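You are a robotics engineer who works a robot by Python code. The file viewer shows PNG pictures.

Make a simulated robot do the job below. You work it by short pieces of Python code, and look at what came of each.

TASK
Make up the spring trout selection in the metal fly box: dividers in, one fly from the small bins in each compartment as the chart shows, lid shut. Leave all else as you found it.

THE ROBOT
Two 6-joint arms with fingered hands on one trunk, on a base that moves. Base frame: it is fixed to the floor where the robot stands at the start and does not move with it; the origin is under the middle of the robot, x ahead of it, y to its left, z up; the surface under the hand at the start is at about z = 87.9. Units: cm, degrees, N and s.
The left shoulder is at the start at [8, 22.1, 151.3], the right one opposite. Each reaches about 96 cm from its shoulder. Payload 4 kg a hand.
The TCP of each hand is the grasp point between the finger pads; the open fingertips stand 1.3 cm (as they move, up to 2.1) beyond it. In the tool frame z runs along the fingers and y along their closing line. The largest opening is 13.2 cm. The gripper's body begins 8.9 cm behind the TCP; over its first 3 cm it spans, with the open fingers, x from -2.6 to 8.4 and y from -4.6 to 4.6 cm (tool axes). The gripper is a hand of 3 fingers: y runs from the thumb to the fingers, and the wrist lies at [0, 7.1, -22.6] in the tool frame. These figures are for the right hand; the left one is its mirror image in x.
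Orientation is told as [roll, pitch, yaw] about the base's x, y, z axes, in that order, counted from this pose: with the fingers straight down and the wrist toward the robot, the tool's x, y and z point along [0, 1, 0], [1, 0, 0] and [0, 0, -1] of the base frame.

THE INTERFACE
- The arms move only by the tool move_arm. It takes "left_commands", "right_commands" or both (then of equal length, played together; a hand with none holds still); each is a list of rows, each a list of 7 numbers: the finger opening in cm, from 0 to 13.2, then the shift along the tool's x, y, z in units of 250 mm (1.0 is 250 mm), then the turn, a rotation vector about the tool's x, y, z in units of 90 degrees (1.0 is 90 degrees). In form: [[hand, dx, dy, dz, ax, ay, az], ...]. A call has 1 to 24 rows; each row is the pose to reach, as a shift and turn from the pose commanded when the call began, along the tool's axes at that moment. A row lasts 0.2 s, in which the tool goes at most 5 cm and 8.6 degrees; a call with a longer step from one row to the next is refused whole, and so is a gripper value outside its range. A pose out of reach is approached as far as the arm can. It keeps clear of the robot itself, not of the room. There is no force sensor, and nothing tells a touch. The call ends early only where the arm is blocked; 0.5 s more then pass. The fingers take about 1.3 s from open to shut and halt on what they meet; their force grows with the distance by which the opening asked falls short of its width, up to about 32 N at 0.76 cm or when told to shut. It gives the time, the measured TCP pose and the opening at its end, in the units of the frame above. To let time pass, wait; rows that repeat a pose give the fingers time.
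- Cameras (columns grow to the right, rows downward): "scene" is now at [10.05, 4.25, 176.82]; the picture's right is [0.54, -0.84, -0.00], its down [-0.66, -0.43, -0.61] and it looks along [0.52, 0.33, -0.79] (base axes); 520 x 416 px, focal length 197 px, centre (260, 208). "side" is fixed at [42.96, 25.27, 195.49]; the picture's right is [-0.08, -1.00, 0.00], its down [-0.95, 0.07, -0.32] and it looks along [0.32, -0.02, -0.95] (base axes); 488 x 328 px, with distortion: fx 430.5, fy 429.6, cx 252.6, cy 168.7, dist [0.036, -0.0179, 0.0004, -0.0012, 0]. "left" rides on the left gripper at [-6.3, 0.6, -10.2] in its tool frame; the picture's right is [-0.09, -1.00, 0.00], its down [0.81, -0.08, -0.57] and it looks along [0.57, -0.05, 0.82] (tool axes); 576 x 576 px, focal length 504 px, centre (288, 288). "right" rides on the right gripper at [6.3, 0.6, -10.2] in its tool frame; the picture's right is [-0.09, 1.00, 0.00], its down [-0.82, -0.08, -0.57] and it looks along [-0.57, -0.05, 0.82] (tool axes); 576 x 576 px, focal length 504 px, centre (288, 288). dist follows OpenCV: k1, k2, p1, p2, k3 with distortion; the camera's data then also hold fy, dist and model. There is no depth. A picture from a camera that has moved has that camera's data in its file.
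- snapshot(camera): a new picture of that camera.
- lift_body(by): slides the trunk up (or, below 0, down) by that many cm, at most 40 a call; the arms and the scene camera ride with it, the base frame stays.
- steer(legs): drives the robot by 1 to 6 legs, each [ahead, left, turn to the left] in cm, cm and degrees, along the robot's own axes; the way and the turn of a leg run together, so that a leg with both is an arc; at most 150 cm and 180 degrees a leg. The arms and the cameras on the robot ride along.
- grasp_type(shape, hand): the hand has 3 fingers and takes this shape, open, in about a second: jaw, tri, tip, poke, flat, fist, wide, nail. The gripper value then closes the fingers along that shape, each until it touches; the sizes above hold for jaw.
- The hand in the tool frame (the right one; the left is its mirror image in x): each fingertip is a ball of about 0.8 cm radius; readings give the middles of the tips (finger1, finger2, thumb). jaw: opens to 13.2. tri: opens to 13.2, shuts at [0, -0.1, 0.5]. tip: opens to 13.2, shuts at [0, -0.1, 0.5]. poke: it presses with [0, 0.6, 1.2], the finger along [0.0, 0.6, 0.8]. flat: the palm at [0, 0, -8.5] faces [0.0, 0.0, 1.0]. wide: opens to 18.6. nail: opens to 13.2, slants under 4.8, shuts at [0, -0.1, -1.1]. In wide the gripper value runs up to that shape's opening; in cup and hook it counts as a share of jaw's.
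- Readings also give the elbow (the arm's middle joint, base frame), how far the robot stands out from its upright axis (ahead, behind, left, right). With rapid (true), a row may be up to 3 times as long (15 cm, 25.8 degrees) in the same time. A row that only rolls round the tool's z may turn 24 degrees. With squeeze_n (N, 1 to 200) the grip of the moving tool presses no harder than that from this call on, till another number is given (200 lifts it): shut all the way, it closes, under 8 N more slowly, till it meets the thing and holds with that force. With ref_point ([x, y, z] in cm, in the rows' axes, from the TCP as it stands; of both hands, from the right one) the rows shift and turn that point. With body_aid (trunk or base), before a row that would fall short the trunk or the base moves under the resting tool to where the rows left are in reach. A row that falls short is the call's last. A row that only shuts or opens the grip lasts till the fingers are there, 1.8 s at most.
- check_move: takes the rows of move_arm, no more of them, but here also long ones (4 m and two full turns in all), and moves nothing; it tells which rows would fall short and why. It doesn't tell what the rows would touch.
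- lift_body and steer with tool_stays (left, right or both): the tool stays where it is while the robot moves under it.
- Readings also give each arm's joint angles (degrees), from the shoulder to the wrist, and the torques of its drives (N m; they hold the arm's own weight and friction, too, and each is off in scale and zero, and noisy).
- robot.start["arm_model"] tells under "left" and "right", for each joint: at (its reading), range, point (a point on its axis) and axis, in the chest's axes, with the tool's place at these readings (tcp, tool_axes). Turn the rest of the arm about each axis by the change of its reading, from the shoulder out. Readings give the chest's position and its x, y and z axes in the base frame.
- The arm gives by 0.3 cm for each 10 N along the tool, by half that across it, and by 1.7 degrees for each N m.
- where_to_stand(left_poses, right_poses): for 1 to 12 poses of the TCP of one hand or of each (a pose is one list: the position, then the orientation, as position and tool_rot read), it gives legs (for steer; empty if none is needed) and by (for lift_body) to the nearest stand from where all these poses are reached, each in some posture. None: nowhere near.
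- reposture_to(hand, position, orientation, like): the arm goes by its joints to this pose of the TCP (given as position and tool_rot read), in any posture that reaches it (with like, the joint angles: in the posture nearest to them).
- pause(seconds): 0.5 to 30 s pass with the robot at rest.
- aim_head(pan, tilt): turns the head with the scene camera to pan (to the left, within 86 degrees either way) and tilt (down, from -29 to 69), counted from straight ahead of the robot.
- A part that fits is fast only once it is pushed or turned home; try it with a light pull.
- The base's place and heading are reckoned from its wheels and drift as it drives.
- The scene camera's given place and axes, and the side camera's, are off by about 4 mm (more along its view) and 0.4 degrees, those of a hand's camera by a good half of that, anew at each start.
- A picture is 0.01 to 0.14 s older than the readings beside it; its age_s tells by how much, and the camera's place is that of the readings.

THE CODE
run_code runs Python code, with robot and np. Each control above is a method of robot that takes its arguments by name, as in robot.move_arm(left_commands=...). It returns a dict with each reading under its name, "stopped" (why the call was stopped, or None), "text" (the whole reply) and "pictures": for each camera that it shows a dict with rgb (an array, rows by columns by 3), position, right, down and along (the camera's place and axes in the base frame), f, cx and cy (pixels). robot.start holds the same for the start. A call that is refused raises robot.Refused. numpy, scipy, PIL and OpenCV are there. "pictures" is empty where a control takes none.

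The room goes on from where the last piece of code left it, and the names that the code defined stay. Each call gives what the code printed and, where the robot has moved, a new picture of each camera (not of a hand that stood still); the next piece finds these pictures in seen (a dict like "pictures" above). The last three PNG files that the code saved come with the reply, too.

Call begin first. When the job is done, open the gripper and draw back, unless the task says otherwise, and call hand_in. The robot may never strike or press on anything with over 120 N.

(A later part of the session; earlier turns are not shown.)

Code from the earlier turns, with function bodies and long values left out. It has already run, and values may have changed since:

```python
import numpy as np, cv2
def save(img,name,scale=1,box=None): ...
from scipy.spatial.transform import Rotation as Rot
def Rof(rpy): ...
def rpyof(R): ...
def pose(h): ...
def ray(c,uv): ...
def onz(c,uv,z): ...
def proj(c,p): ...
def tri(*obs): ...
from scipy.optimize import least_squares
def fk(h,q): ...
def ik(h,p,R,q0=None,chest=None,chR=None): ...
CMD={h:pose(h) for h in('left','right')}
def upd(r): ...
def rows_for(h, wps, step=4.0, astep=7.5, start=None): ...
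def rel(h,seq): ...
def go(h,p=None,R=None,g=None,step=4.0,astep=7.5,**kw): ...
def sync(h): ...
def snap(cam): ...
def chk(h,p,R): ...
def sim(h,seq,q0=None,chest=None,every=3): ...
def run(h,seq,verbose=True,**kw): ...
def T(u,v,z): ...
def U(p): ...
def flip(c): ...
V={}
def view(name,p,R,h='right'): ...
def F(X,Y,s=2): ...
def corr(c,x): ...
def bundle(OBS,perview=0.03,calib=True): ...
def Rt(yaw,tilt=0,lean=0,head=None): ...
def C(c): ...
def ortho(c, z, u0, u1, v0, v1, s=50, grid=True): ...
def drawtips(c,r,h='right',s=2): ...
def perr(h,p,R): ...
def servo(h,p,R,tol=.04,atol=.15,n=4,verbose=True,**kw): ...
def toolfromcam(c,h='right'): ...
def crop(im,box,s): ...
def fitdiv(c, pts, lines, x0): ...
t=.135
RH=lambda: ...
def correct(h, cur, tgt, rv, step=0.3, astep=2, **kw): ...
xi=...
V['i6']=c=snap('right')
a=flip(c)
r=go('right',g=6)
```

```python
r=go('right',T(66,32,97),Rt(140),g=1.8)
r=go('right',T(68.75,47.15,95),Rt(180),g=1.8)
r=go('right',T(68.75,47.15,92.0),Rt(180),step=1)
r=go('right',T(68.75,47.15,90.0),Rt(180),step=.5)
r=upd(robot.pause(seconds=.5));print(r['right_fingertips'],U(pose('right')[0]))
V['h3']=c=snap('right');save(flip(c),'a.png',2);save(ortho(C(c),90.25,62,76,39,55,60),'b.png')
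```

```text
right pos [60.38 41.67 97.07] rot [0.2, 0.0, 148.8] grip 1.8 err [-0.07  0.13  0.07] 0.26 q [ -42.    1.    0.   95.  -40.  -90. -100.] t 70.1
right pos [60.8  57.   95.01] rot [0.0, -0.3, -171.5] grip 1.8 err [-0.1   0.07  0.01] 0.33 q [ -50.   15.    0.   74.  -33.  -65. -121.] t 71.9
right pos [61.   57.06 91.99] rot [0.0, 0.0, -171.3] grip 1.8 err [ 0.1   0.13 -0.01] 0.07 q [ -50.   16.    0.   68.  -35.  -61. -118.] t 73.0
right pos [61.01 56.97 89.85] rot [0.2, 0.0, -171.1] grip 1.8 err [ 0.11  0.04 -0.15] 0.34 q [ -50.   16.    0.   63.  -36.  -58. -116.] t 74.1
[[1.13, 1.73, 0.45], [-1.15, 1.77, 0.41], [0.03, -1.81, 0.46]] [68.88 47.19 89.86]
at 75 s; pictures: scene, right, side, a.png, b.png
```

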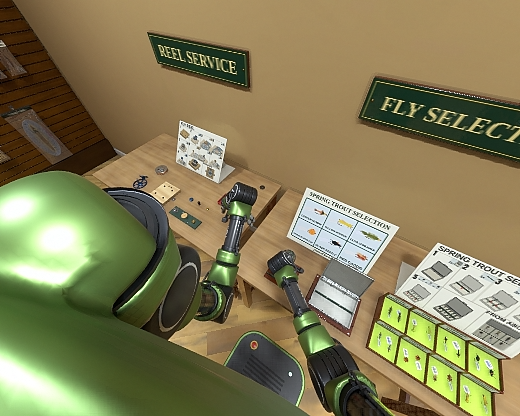

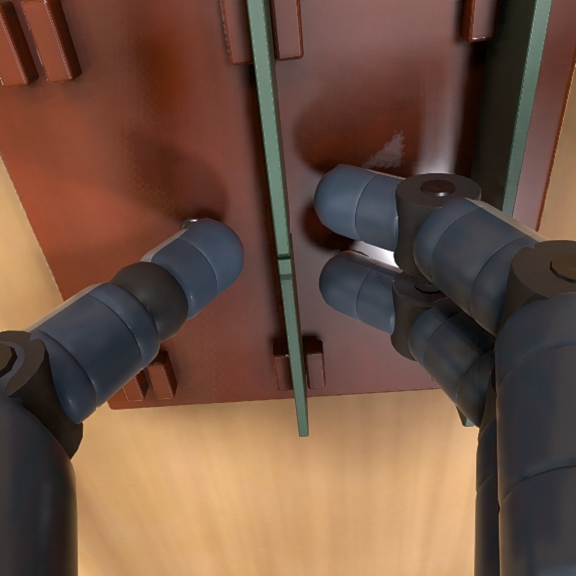

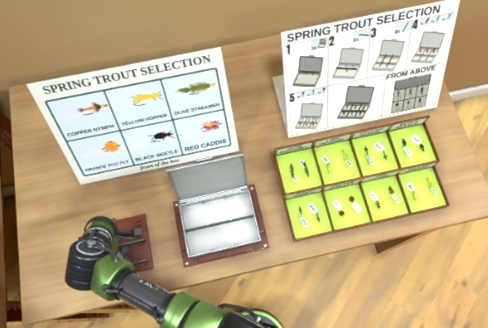

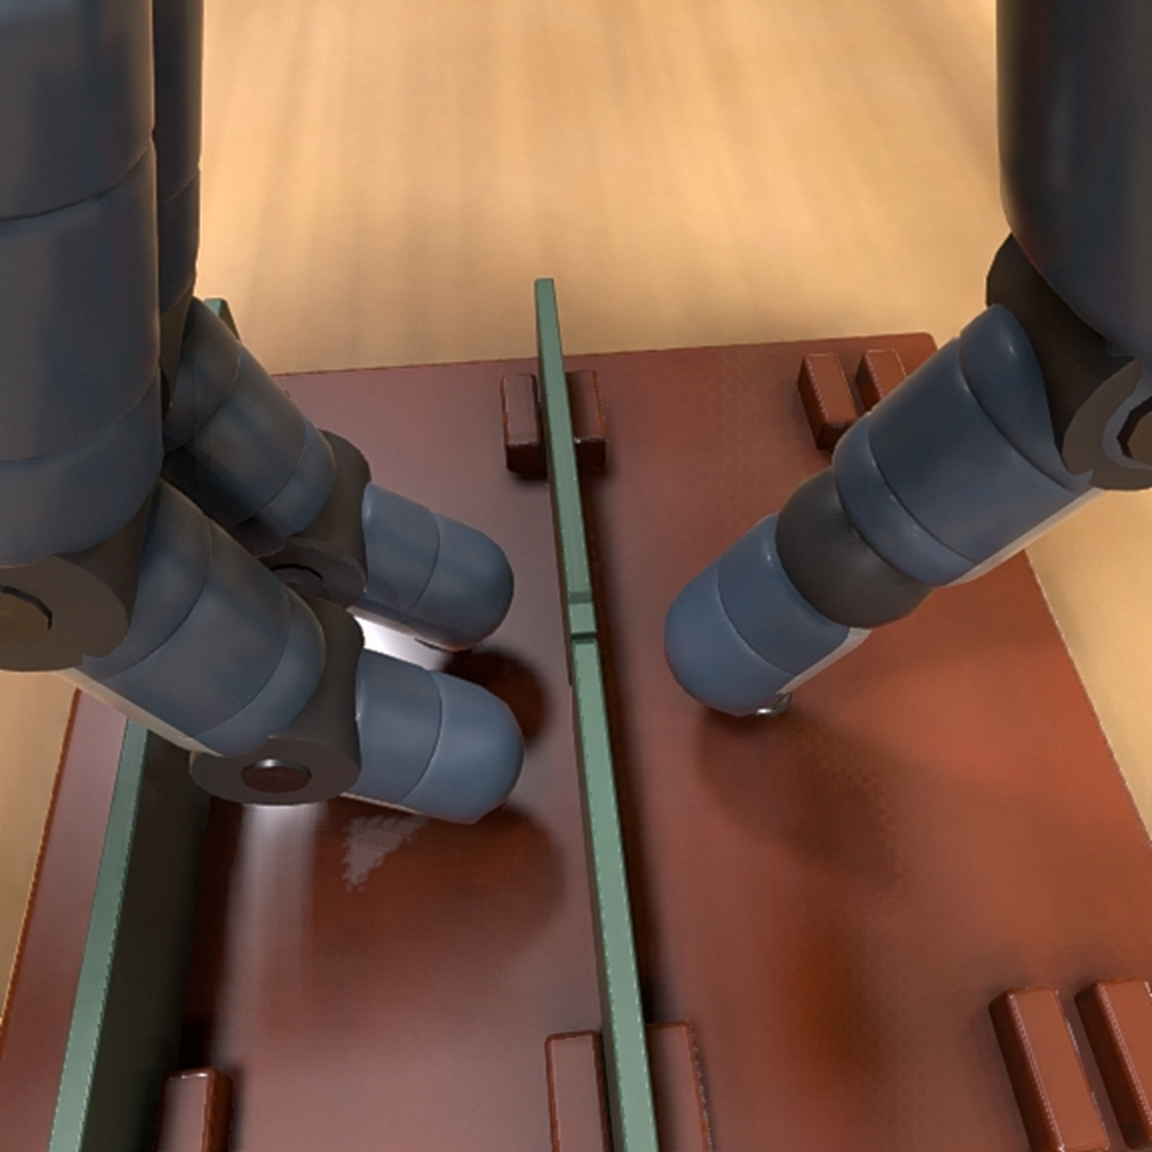

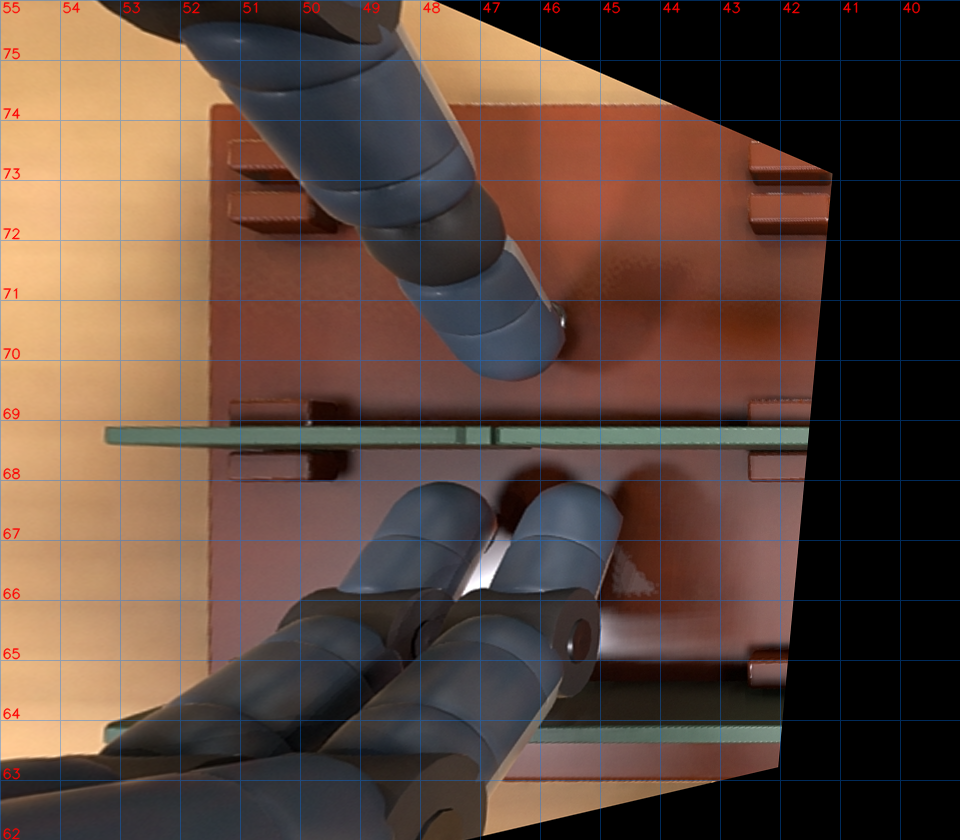

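```python
r=go('right',T(68.70,46.6,90.0),Rt(180),step=.3)
V['h4']=snap('right')
r=go('right',g=0,squeeze_n=10);print(r['right_fingertips'])
ims=[snap('right')]
r=go('right',CMD['right'][0]+[0,0,.4],step=.2)
ims.append(snap('right'))
for i in range(2):
    r=upd(robot.pause(seconds=2));ims.append(snap('right'));print(r['right_fingertips'],r['right_grip_width'])
save(np.hstack([crop(flip(c),(250,115,310,325),4) for c in [V['h4']]+ims]),'a.png')
```

```text
right pos [60.86 56.55 89.87] rot [0.0, 0.0, -171.3] grip 1.8 err [-0.07  0.17 -0.13] 0.07 q [ -50.   16.    0.   64.  -36.  -58. -116.] t 75.4
right pos [60.86 56.57 89.86] rot [0.1, 0.0, -171.3] grip 0.0 err [-0.07  0.19 -0.14] 0.12 q [ -50.   16.    0.   64.  -36.  -58. -116.] t 76.9
[[1.16, 0.87, 0.59], [-1.19, 0.77, 0.51], [0.01, -0.68, 0.4]]
right pos [60.89 56.34 90.27] rot [0.0, 0.0, -171.3] grip 0.0 err [-0.04 -0.04 -0.13] 0.07 q [ -50.   15.    0.   66.  -36.  -58. -116.] t 77.7
[[1.16, 0.87, 0.59], [-1.19, 0.77, 0.51], [0.01, -0.68, 0.4]] 0.0
[[1.18, 0.85, 0.49], [-1.19, 0.77, 0.51], [0.01, -0.68, 0.4]] 0.0
at 82 s; pictures: scene, right, side, a.png
```

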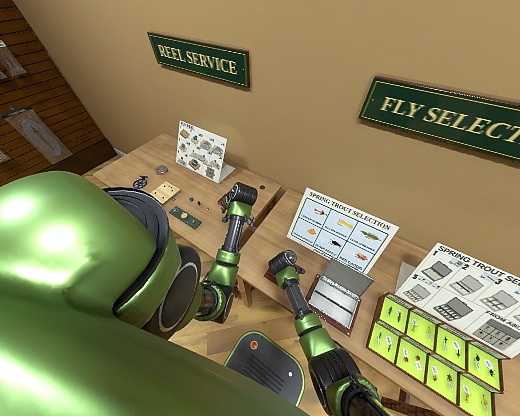

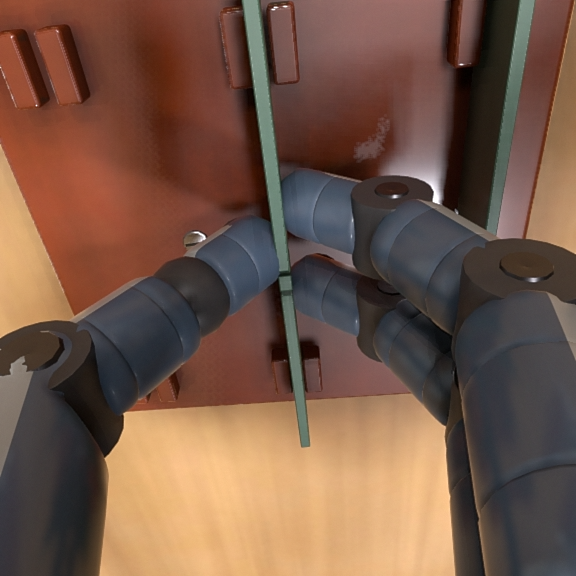

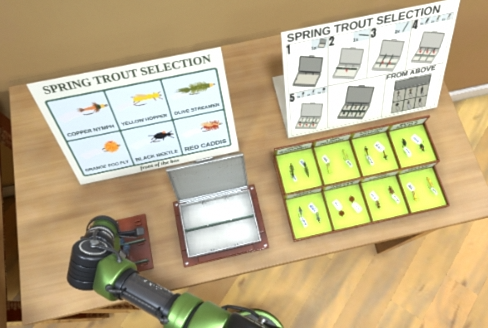

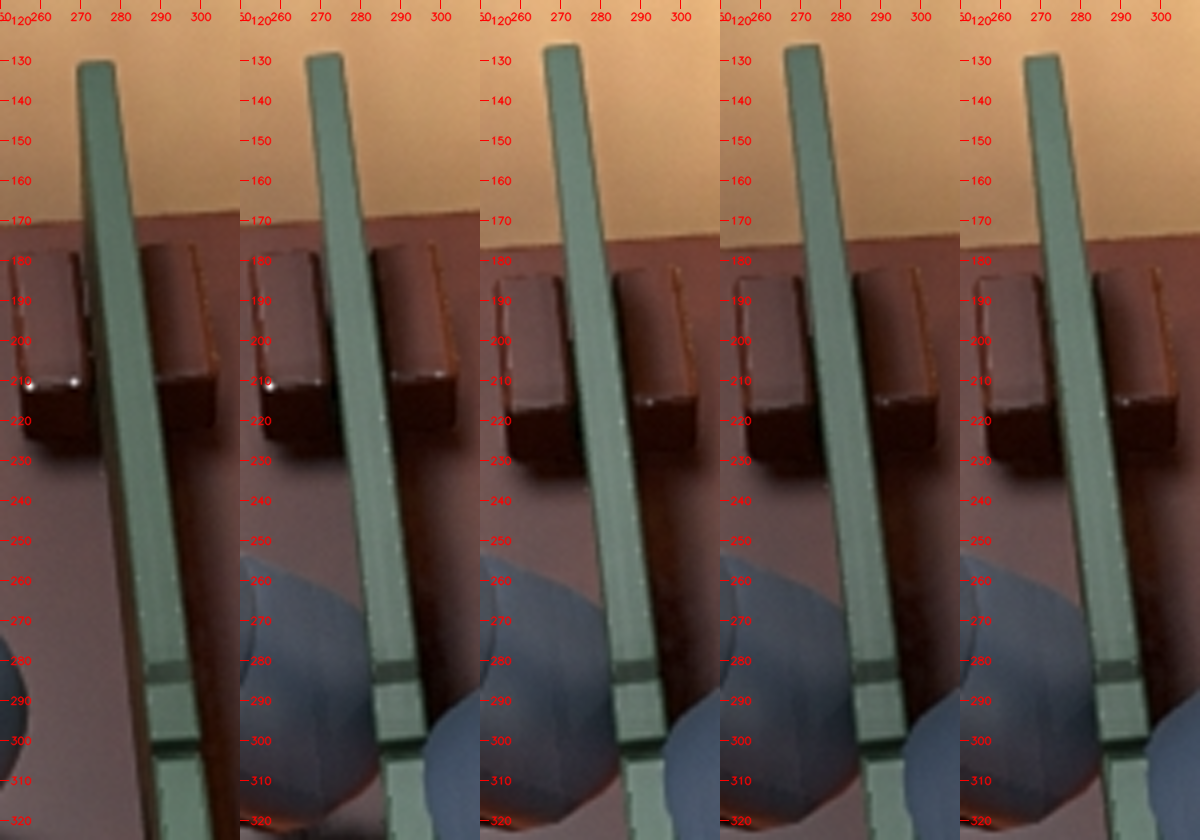

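```python
s=rows_for('right',[(T(68.70,46.6,93.5),Rt(180),0)],step=1)
s+=rows_for('right',[(T(66,33,94.5),Rt(130),0),(T(67.5,25.2,94),Rt(90),0),(T(68.25,25.2,93.0),Rt(90),0)],start=s[-1][:2],step=3,astep=7)
q=sim('right',s)
if ik('right',*s[-1][:2],q)[1]<.05:
    r=run('right',s);print(r['right_fingertips'])
    V['j1']=c=snap('right');a=flip(c)
    save(np.hstack([crop(a,(245,110,315,335),4),crop(a,(275,351,345,576),4)]),'a.png');save(ortho(C(c),90.4,61,77,17,33,60),'b.png')
```

```text
0 [60.93 56.38 91.18] [ -50.   16.    0.   67.  -35.  -60. -118.] 0.0
3 [60.93 56.38 93.5 ] [ -50.   15.    0.   72.  -34.  -63. -120.] 0.0
6 [60.69 51.19 93.88] [ -48.   10.    0.   79.  -38.  -75. -107.] 0.0
9 [60.46 45.99 94.25] [-45.   7.   0.  84. -40. -86. -96.] 0.0
12 [60.74 41.28 94.42] [-41.   5.   0.  86. -40. -96. -85.] 0.0
15 [62.07 37.54 94.17] [ -35.    6.    0.   85.  -38. -105.  -73.] 0.0
18 [63.7  35.16 93.  ] [ -31.    8.    0.   81.  -35. -108.  -64.] 0.0
right pos [63.63 35.13 92.99] rot [0.2, 0.1, 98.6] grip 0.0 err [-0.07 -0.03 -0.01] 0.23 q [ -31.    7.    0.   81.  -35. -108.  -64.] t 86.0
[[1.18, 0.85, 0.49], [-1.19, 0.77, 0.51], [0.01, -0.68, 0.4]]
at 86 s; pictures: scene, right, side, a.png, b.png
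```

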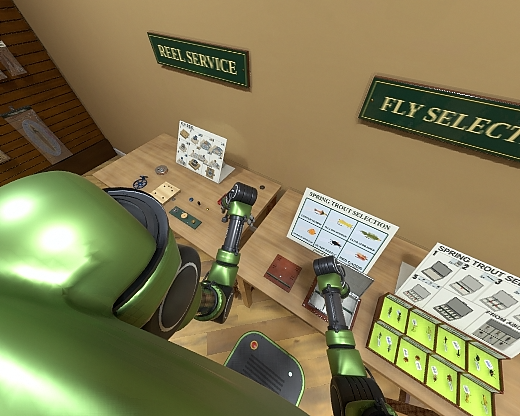

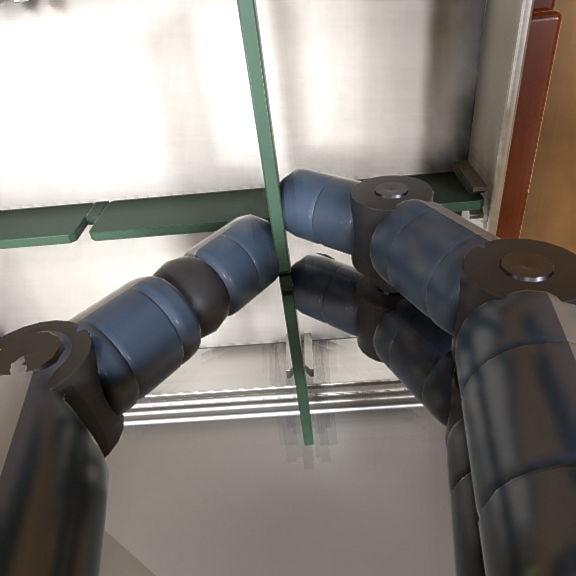

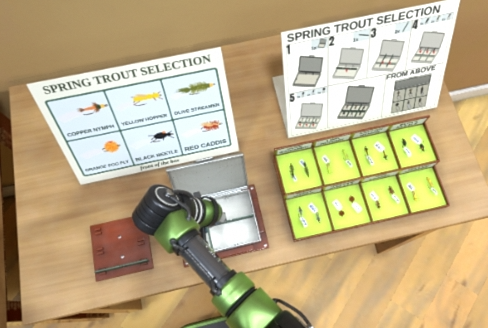

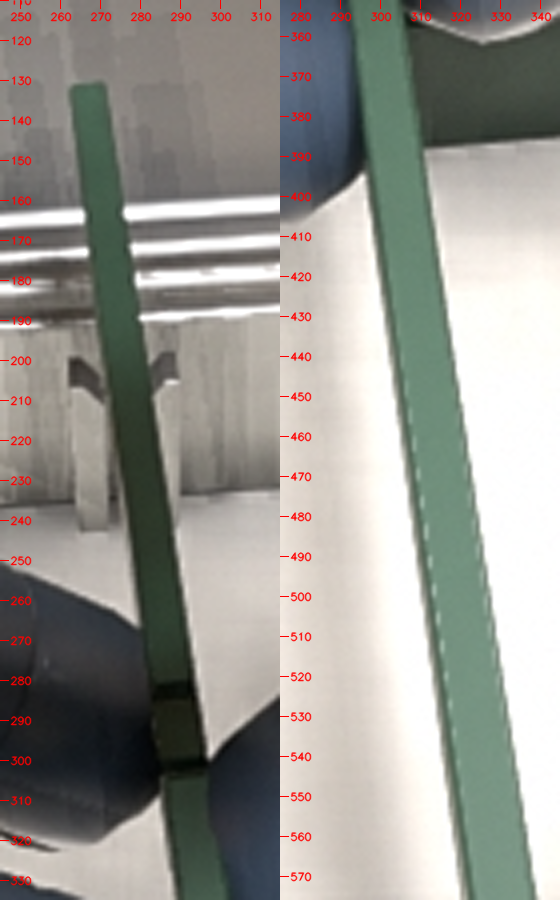

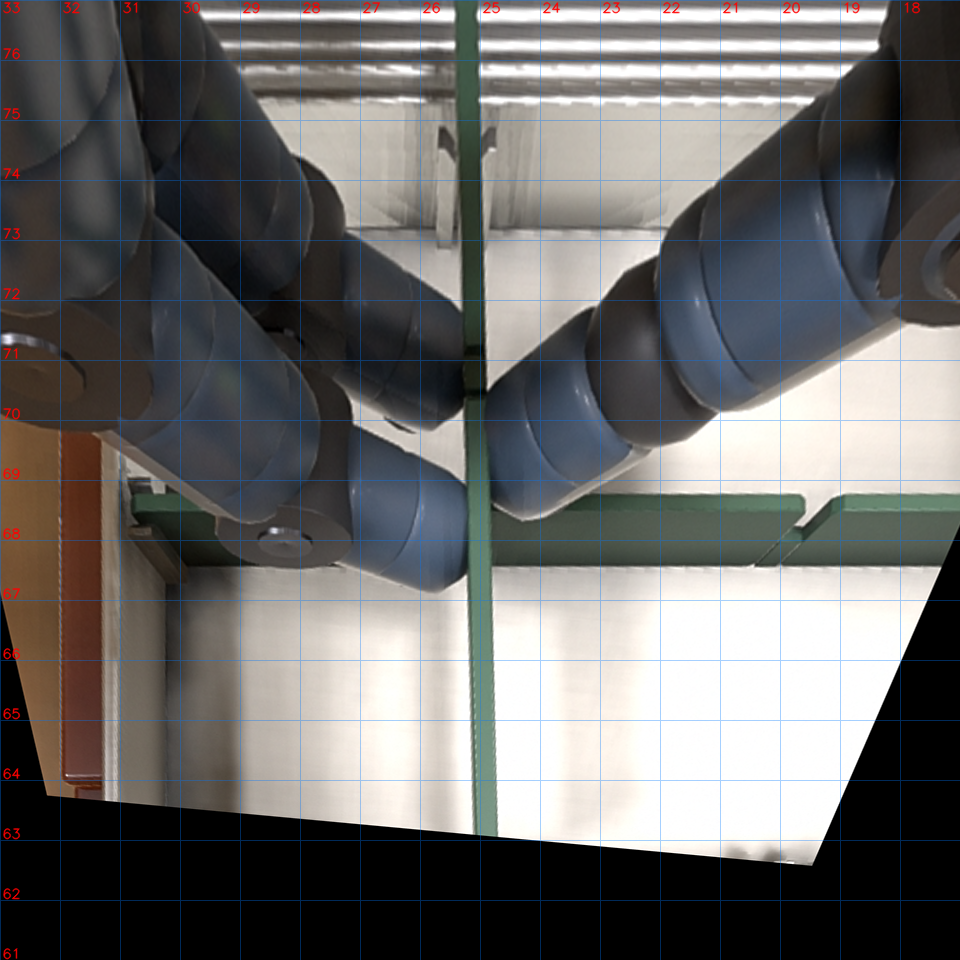

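```python
def fitshort(c,far,cen,top,side,x0,zc):
    # divider along u; x=[u,v,z,rx(roll),ry(pitch),rz]; zc: prior of centre depth along camera ray (distance)
    def W(x,l): return T(*(x[:3]+Rot.from_rotvec(x[3:],degrees=True).apply(l)))
    def ln(x,l1,l2,uv):
        a,b=proj(c,W(x,l1)),proj(c,W(x,l2));d=(b-a)/np.linalg.norm(b-a);e=F(*uv,s=1)-a
        return [d[0]*e[1]-d[1]*e[0]]
    def f(x):
        r=[proj(c,W(x,(LS,0,0)))-F(*far,s=1),proj(c,W(x,(0,0,0)))-F(*cen,s=1),ln(x,(6,0,0),(-6,0,0),top)]
        r.append(ln(x,(6,side[0]*.135,-2.15),(-6,side[0]*.135,-2.15),side[1]))
        r.append([(np.linalg.norm(W(x,(0,0,0))-c['position'])-zc)/.05])
        return np.concatenate(r)
    s=least_squares(f,np.array(x0,float));x=s.x;print('fit',x,'res',s.fun)
    for l in (LS,-LS): print([x[:3]+Rot.from_rotvec(x[3:],degrees=True).apply([l,0,h]) for h in (0,-2.15)])
    return x
ch=C(V['h4']);pc=onz(ch,F(292.7,292,s=1),90.22);pf=onz(ch,F(274,130.3,s=1),90.22)
LS=np.linalg.norm(pf-pc);ZC=np.linalg.norm(pc-ch['position']);print(U(pc),U(pf),LS,ZC)
xs=fitshort(C(V['j1']),(267,131),(290,292),(330.7,570),(1,(321,570)),[68.7,25.2,93,0,0,0],ZC)
```

```text
[68.8  47.04 90.22] [68.8  53.24 90.22] 6.194432477789746 12.220907958525325
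fit [68.86 25.25 93.21 -3.04  0.16  1.41] res [ 0.15 -0.02 -0.23  0.03 -0.09  0.   -0.  ]
[array([75.06, 25.4 , 93.18]), array([75.05, 25.29, 91.04])]
[array([62.67, 25.1 , 93.23]), array([62.67, 24.99, 91.08])]
at 86 s; pictures: none, as the robot has not moved
```

```python
r=correct('right',xs[:3],[68.78,25.22,92.85],[3,0,-1.4])
V['j2']=c=snap('right');a=flip(c)
save(np.hstack([crop(a,(245,110,315,335),4),crop(a,(275,351,345,576),4)]),'a.png');save(ortho(C(c),90.4,61,77,17,33,60),'b.png')
```

```text
right pos [63.64 35.13 92.58] rot [0.1, -3.0, 97.3] grip 0.0 err [ 0.03 -0.01 -0.06] 0.1 q [ -29.    6.    0.   82.  -33. -106.  -64.] t 86.9
at 87 s; pictures: scene, right, side, a.png, b.png
```

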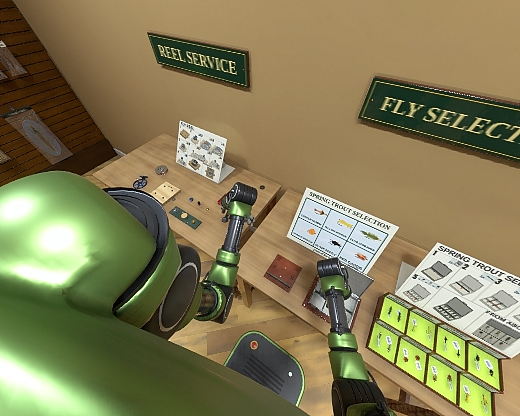

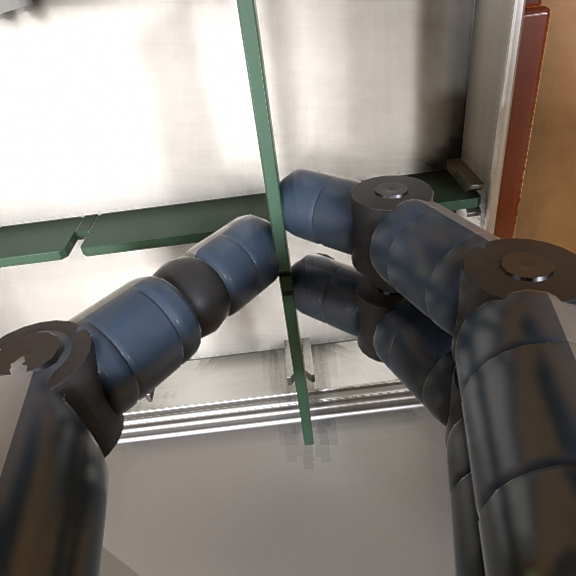

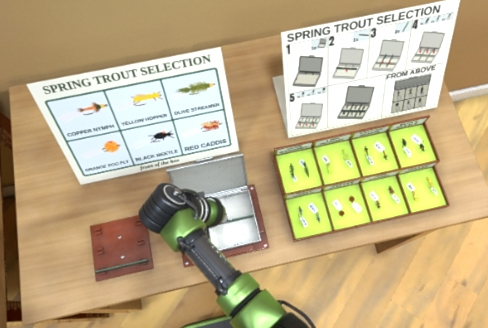

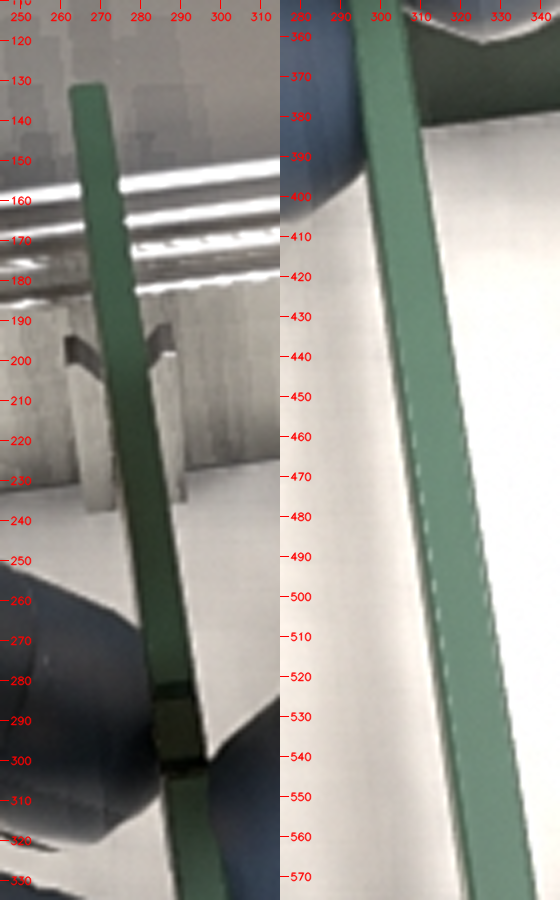

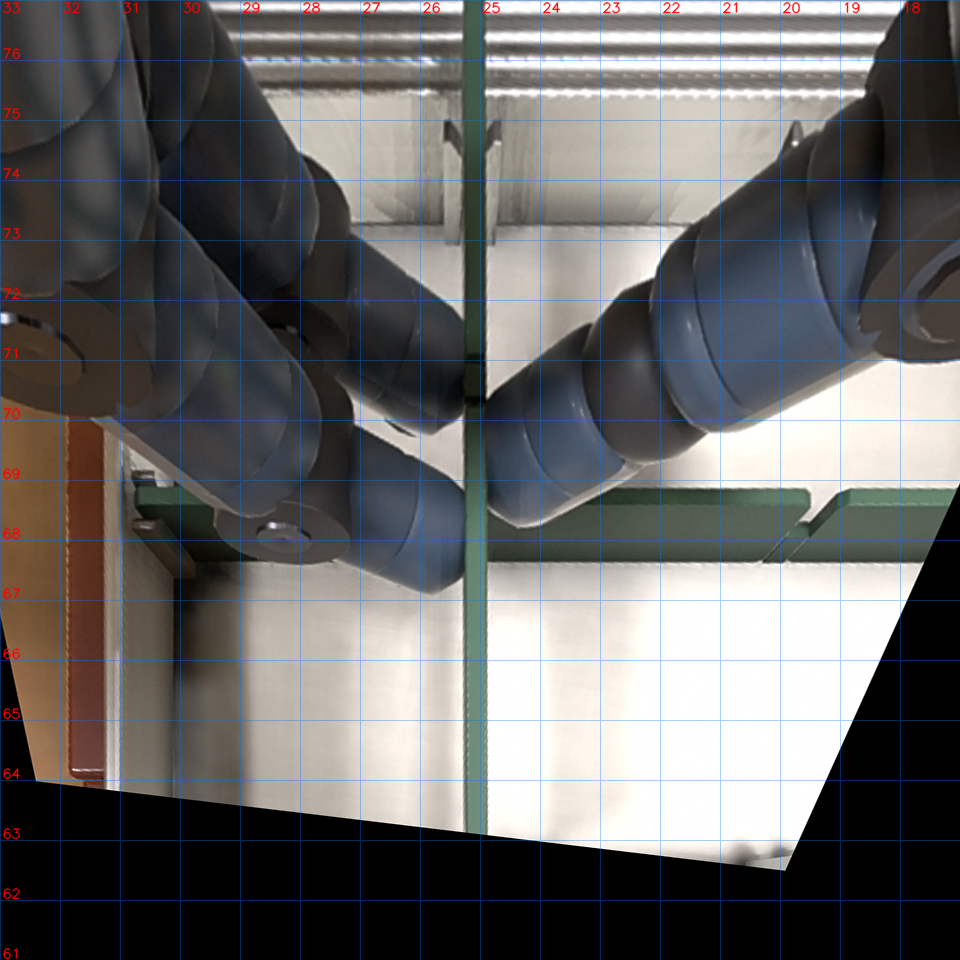

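```python
xs=fitshort(C(V['j2']),(267,131),(290,292),(330.7,570),(1,(321,570)),[68.7,25.2,93,0,0,0],ZC)
r=correct('right',xs[:3],[68.87,25.15,xs[2]-1.1],[0,0,0],step=.2)
V['j3']=c=snap('right');a=flip(c)
save(np.hstack([crop(a,(245,110,315,335),4),crop(a,(275,351,345,576),4)]),'a.png');save(ortho(C(c),90.4,61,77,17,33,60),'b.png');print(r['right_joint torques'])
```

```text
fit [68.92 25.13 92.92  0.11 -0.03  0.15] res [ 0.15 -0.02 -0.23  0.03 -0.09  0.    0.  ]
[array([75.12, 25.15, 92.93]), array([75.12, 25.15, 90.78])]
[array([62.73, 25.11, 92.92]), array([62.73, 25.12, 90.77])]
right pos [63.6  35.16 91.71] rot [-0.2, -3.1, 97.3] grip 0.0 err [0.04 0.01 0.17] 0.26 q [ -29.    6.    0.   80.  -32. -105.  -62.] t 88.3
[-2.67, 10.43, 1.9, 8.48, 0.22, 0.59, 0.62]
at 88 s; pictures: scene, right, side, a.png, b.png
```

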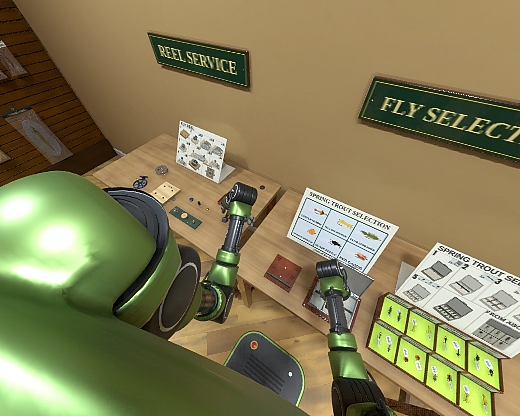

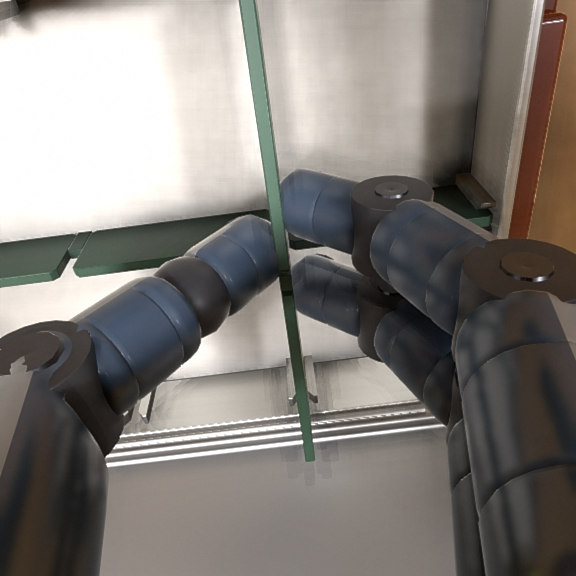

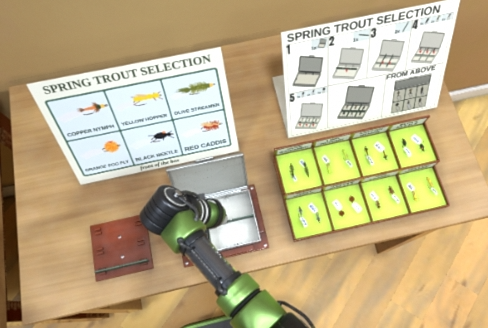

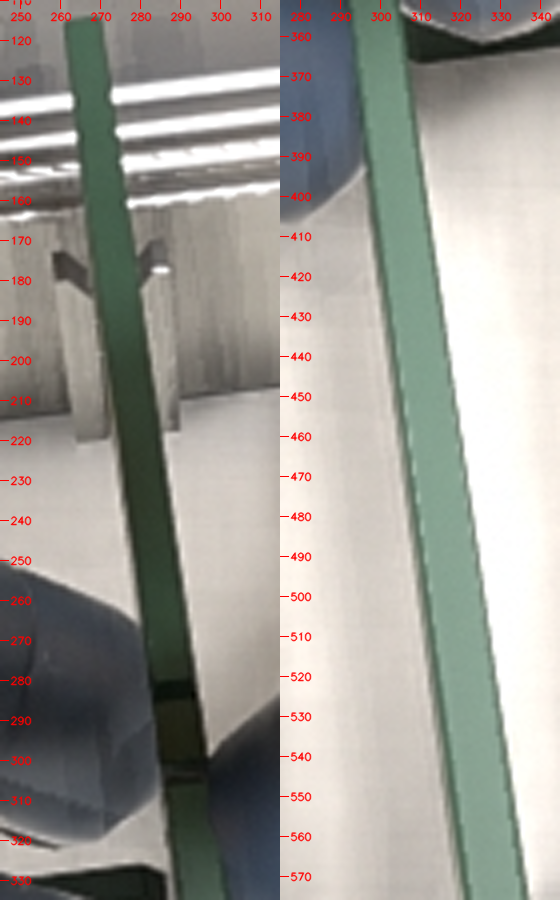

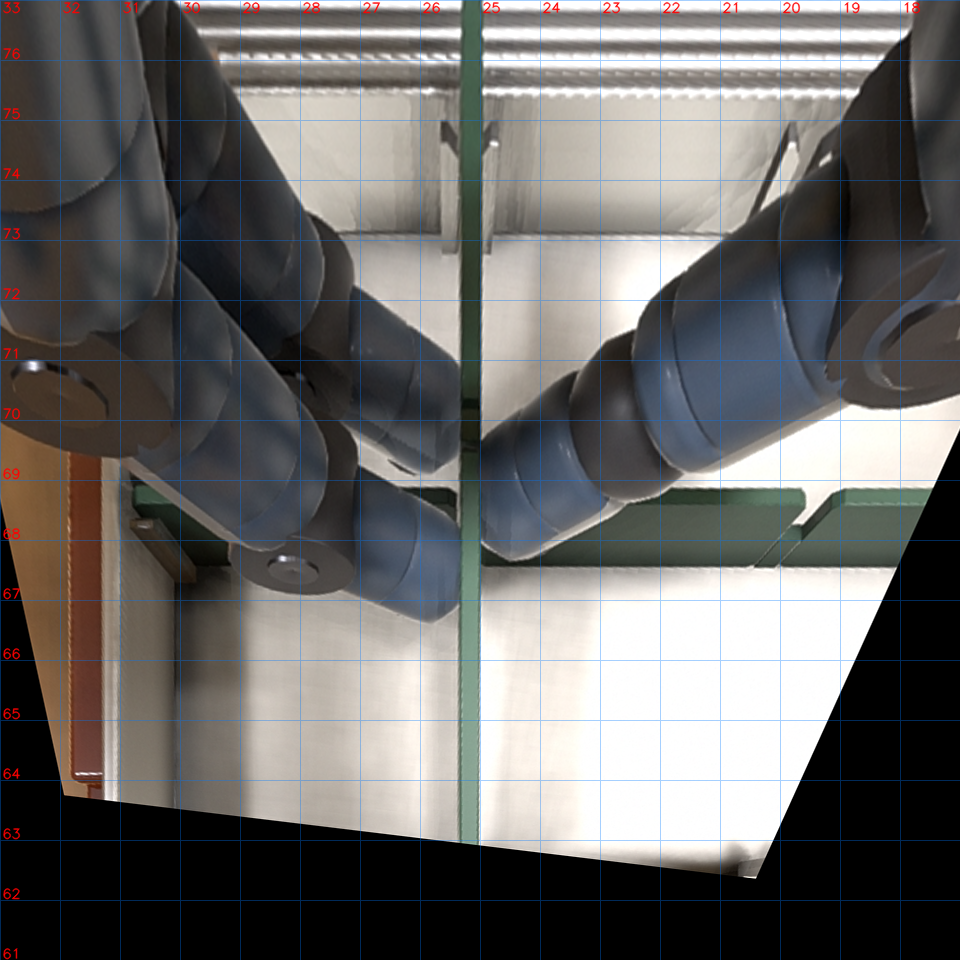

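```python
xs=fitshort(C(V['j3']),(265.7,114),(290,292.5),(329.5,570),(1,(320.5,570)),[68.7,25.2,93,0,0,0],ZC)
r=correct('right',xs[:3],xs[:3]+[-.25,0,0],[0,0,0],step=.1)
V['j4']=c=snap('right');a=flip(c)
save(np.hstack([crop(a,(245,100,315,335),4),crop(a,(275,341,345,576),4)]),'a.png');save(ortho(C(c),90.4,61,77,17,33,60),'b.png');print(r['right_joint torques'])
```

```text
fit [68.82 25.18 91.98  0.13 -6.42  0.  ] res [ 0.26 -0.04 -0.43  0.06 -0.17  0.   -0.  ]
[array([74.97, 25.18, 92.67]), array([75.21, 25.19, 90.54])]
[array([62.66, 25.18, 91.29]), array([62.9 , 25.19, 89.15])]
right pos [63.58 35.15 91.69] rot [-0.2, -3.1, 97.3] grip 0.0 err [0.27 0.04 0.15] 0.26 q [ -29.    6.    0.   81.  -32. -105.  -62.] t 89.0
[-3.09, 8.75, 2.03, 6.38, 0.47, 0.22, 0.34]
at 89 s; pictures: scene, side, a.png, b.png
```

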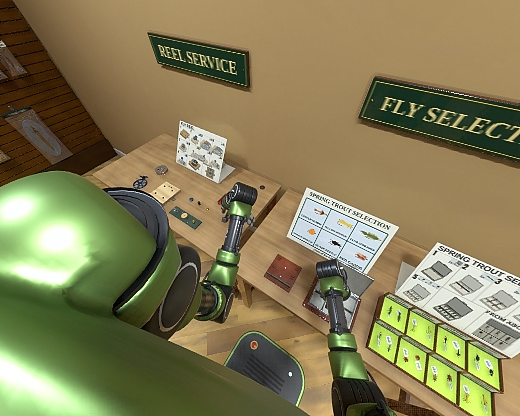

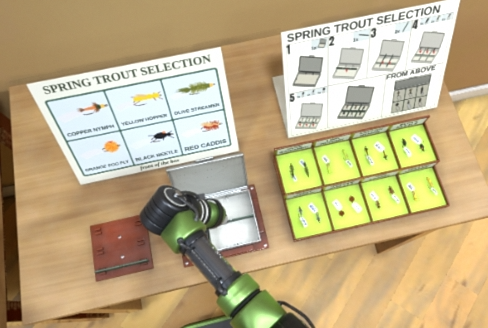

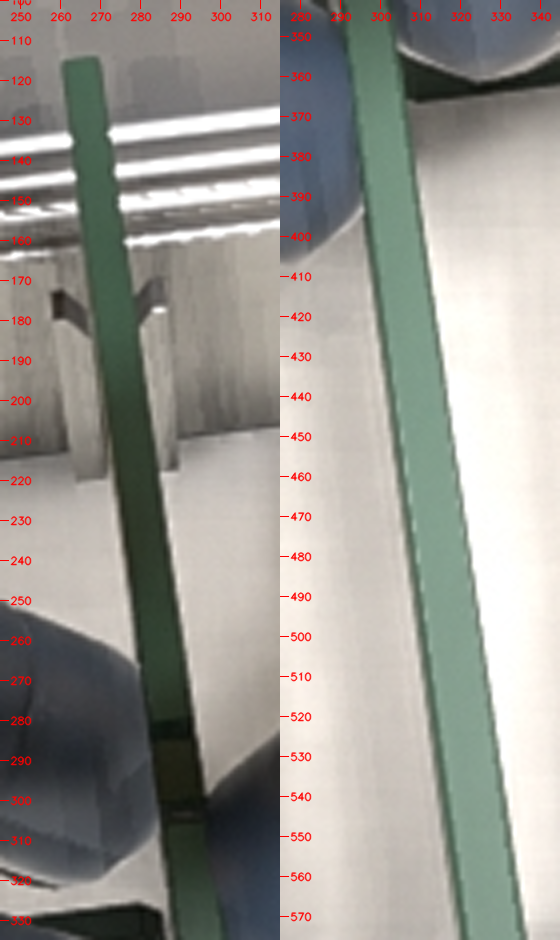

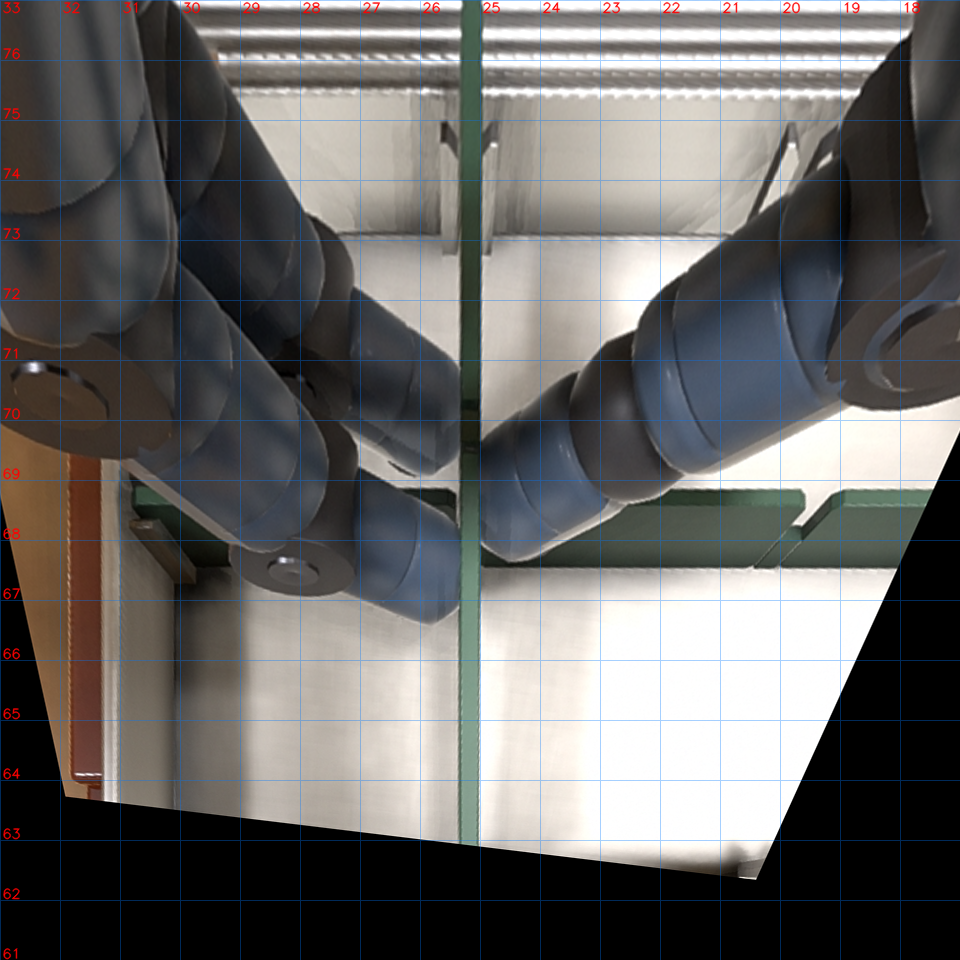

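```python
r=correct('right',xs[:3],xs[:3]+[-.18,0,.08],[0,0,0],step=.1)
V['j5']=c=snap('right');a=flip(c)
save(np.hstack([crop(a,(245,100,315,335),4),crop(a,(275,341,345,576),4)]),'a.png');save(ortho(C(c),90.4,61,77,17,33,60),'b.png');print(r['right_joint torques'],U(c['position']),U(V['j4']['position']))
```

```text
right pos [63.32 35.04 91.54] rot [-0.2, -3.1, 97.3] grip 0.0 err [ 0.19 -0.04 -0.08] 0.26 q [ -29.    6.    0.   81.  -32. -105.  -62.] t 89.8
[-2.56, 8.42, 2.4, 7.01, 0.5, -0.14, 0.31] [ 61.65  25.29 101.9 ] [ 61.85  25.23 101.95]
at 90 s; pictures: scene, side, a.png, b.png
```

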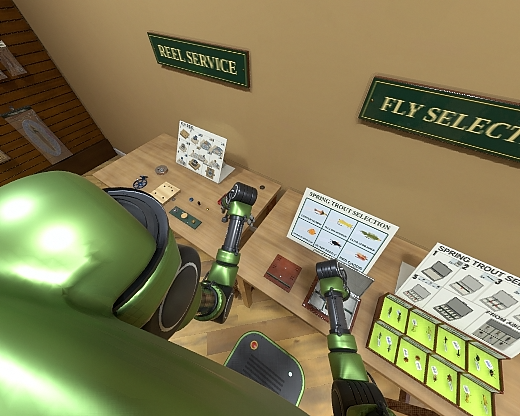

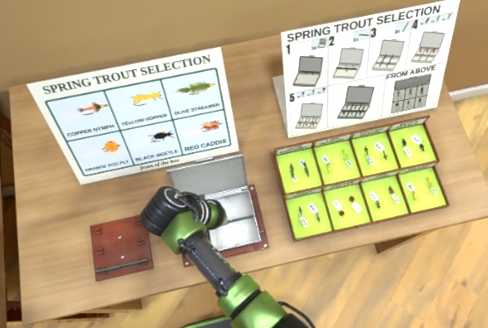

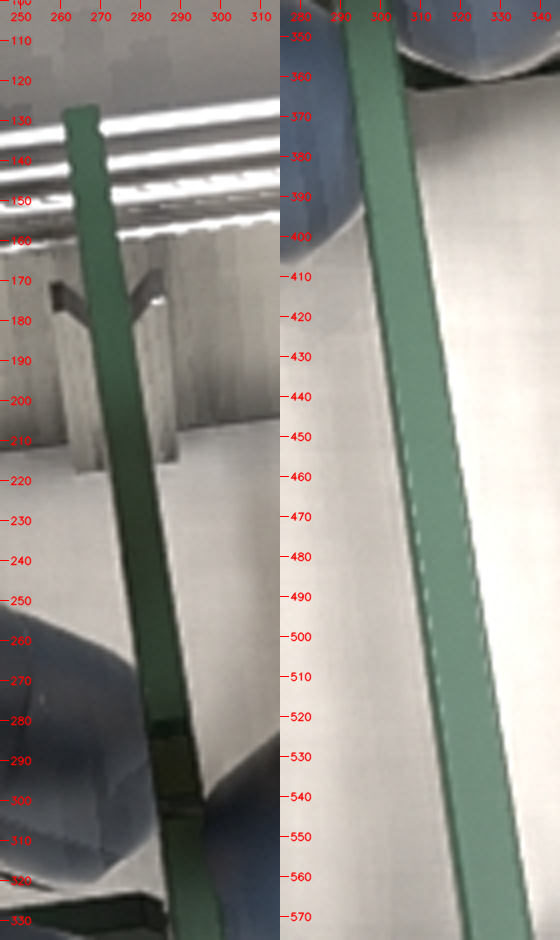

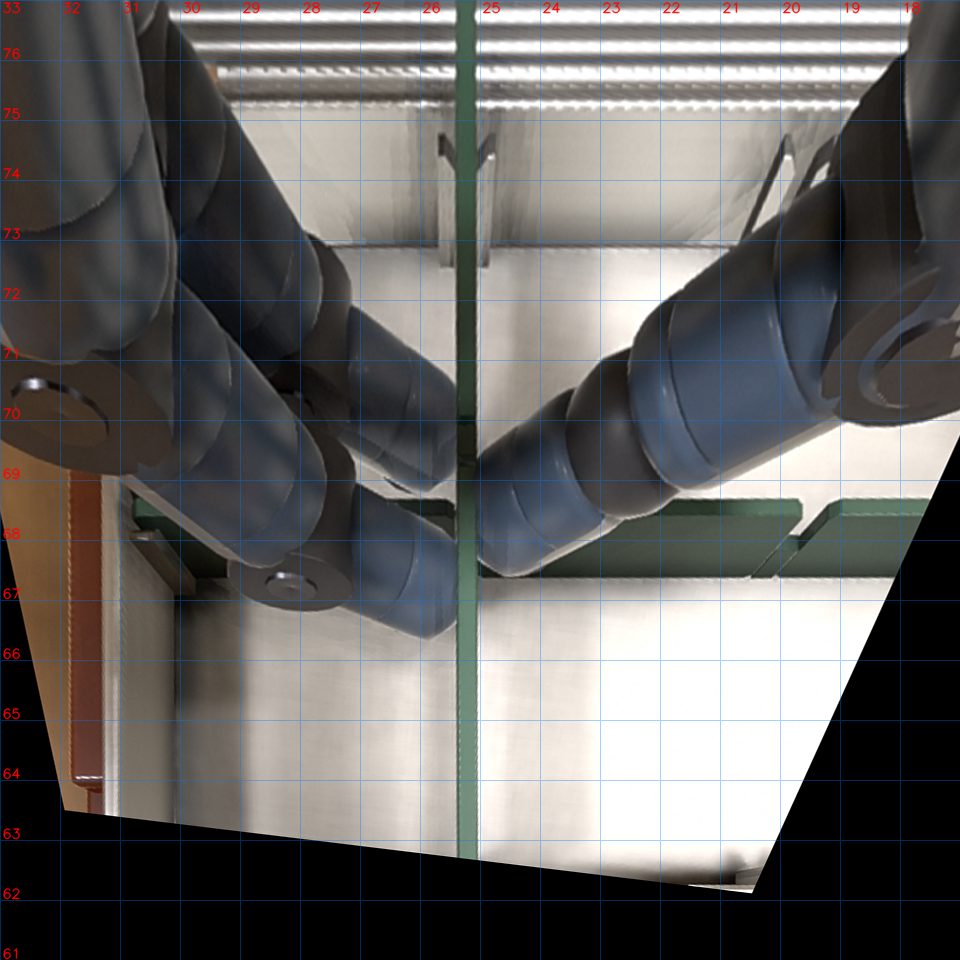

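```python
r=correct('right',xs[:3],xs[:3]+[.08,0,-.42],[0,0,0],step=.12)
V['j6']=c=snap('right');a=flip(c);print(r['right_joint torques'],r['right_fingertips'])
save(np.hstack([crop(a,(245,100,315,335),4),crop(a,(275,341,345,576),4)]),'a.png')
```

```text
right pos [63.33 35.04 91.57] rot [-0.2, -3.1, 97.3] grip 0.0 err [ 0.12 -0.06  0.37] 0.26 q [ -29.    6.    0.   80.  -32. -105.  -62.] t 90.9
[-2.56, 8.11, 2.3, 5.31, 0.47, 0.24, 0.41] [[1.18, 0.85, 0.49], [-1.22, 0.74, 0.4], [0.01, -0.68, 0.4]]
at 91 s; pictures: scene, side, a.png
```

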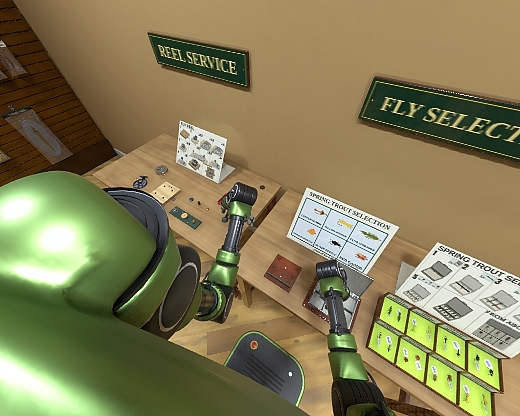

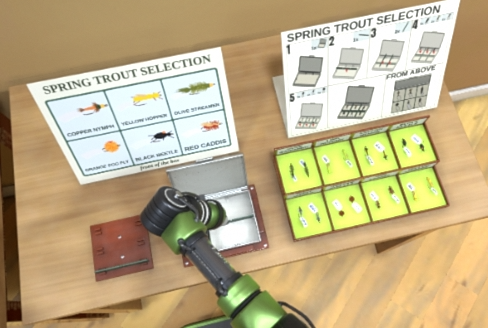

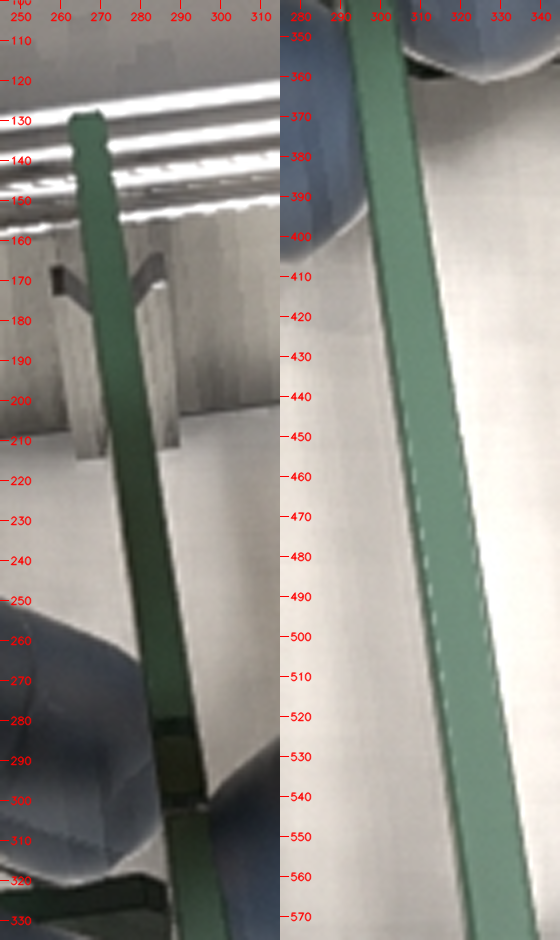

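```python
r=go('right',CMD['right'][0]+[0,0,.15],g=0.7);r=upd(robot.pause(seconds=.6))
V['j7']=c=snap('right');print(r['right_fingertips']);save(flip(c),'a.png',2)
```

```text
right pos [63.33 35.18 91.38] rot [-0.1, -3.1, 97.3] grip 0.55 err [0.12 0.08 0.03] 0.18 q [ -29.    6.    0.   80.  -32. -105.  -62.] t 91.7
[[1.17, 1.02, 0.43], [-1.23, 1.15, 0.33], [-0.03, -1.14, 0.39]]
at 93 s; pictures: scene, right, side, a.png
```

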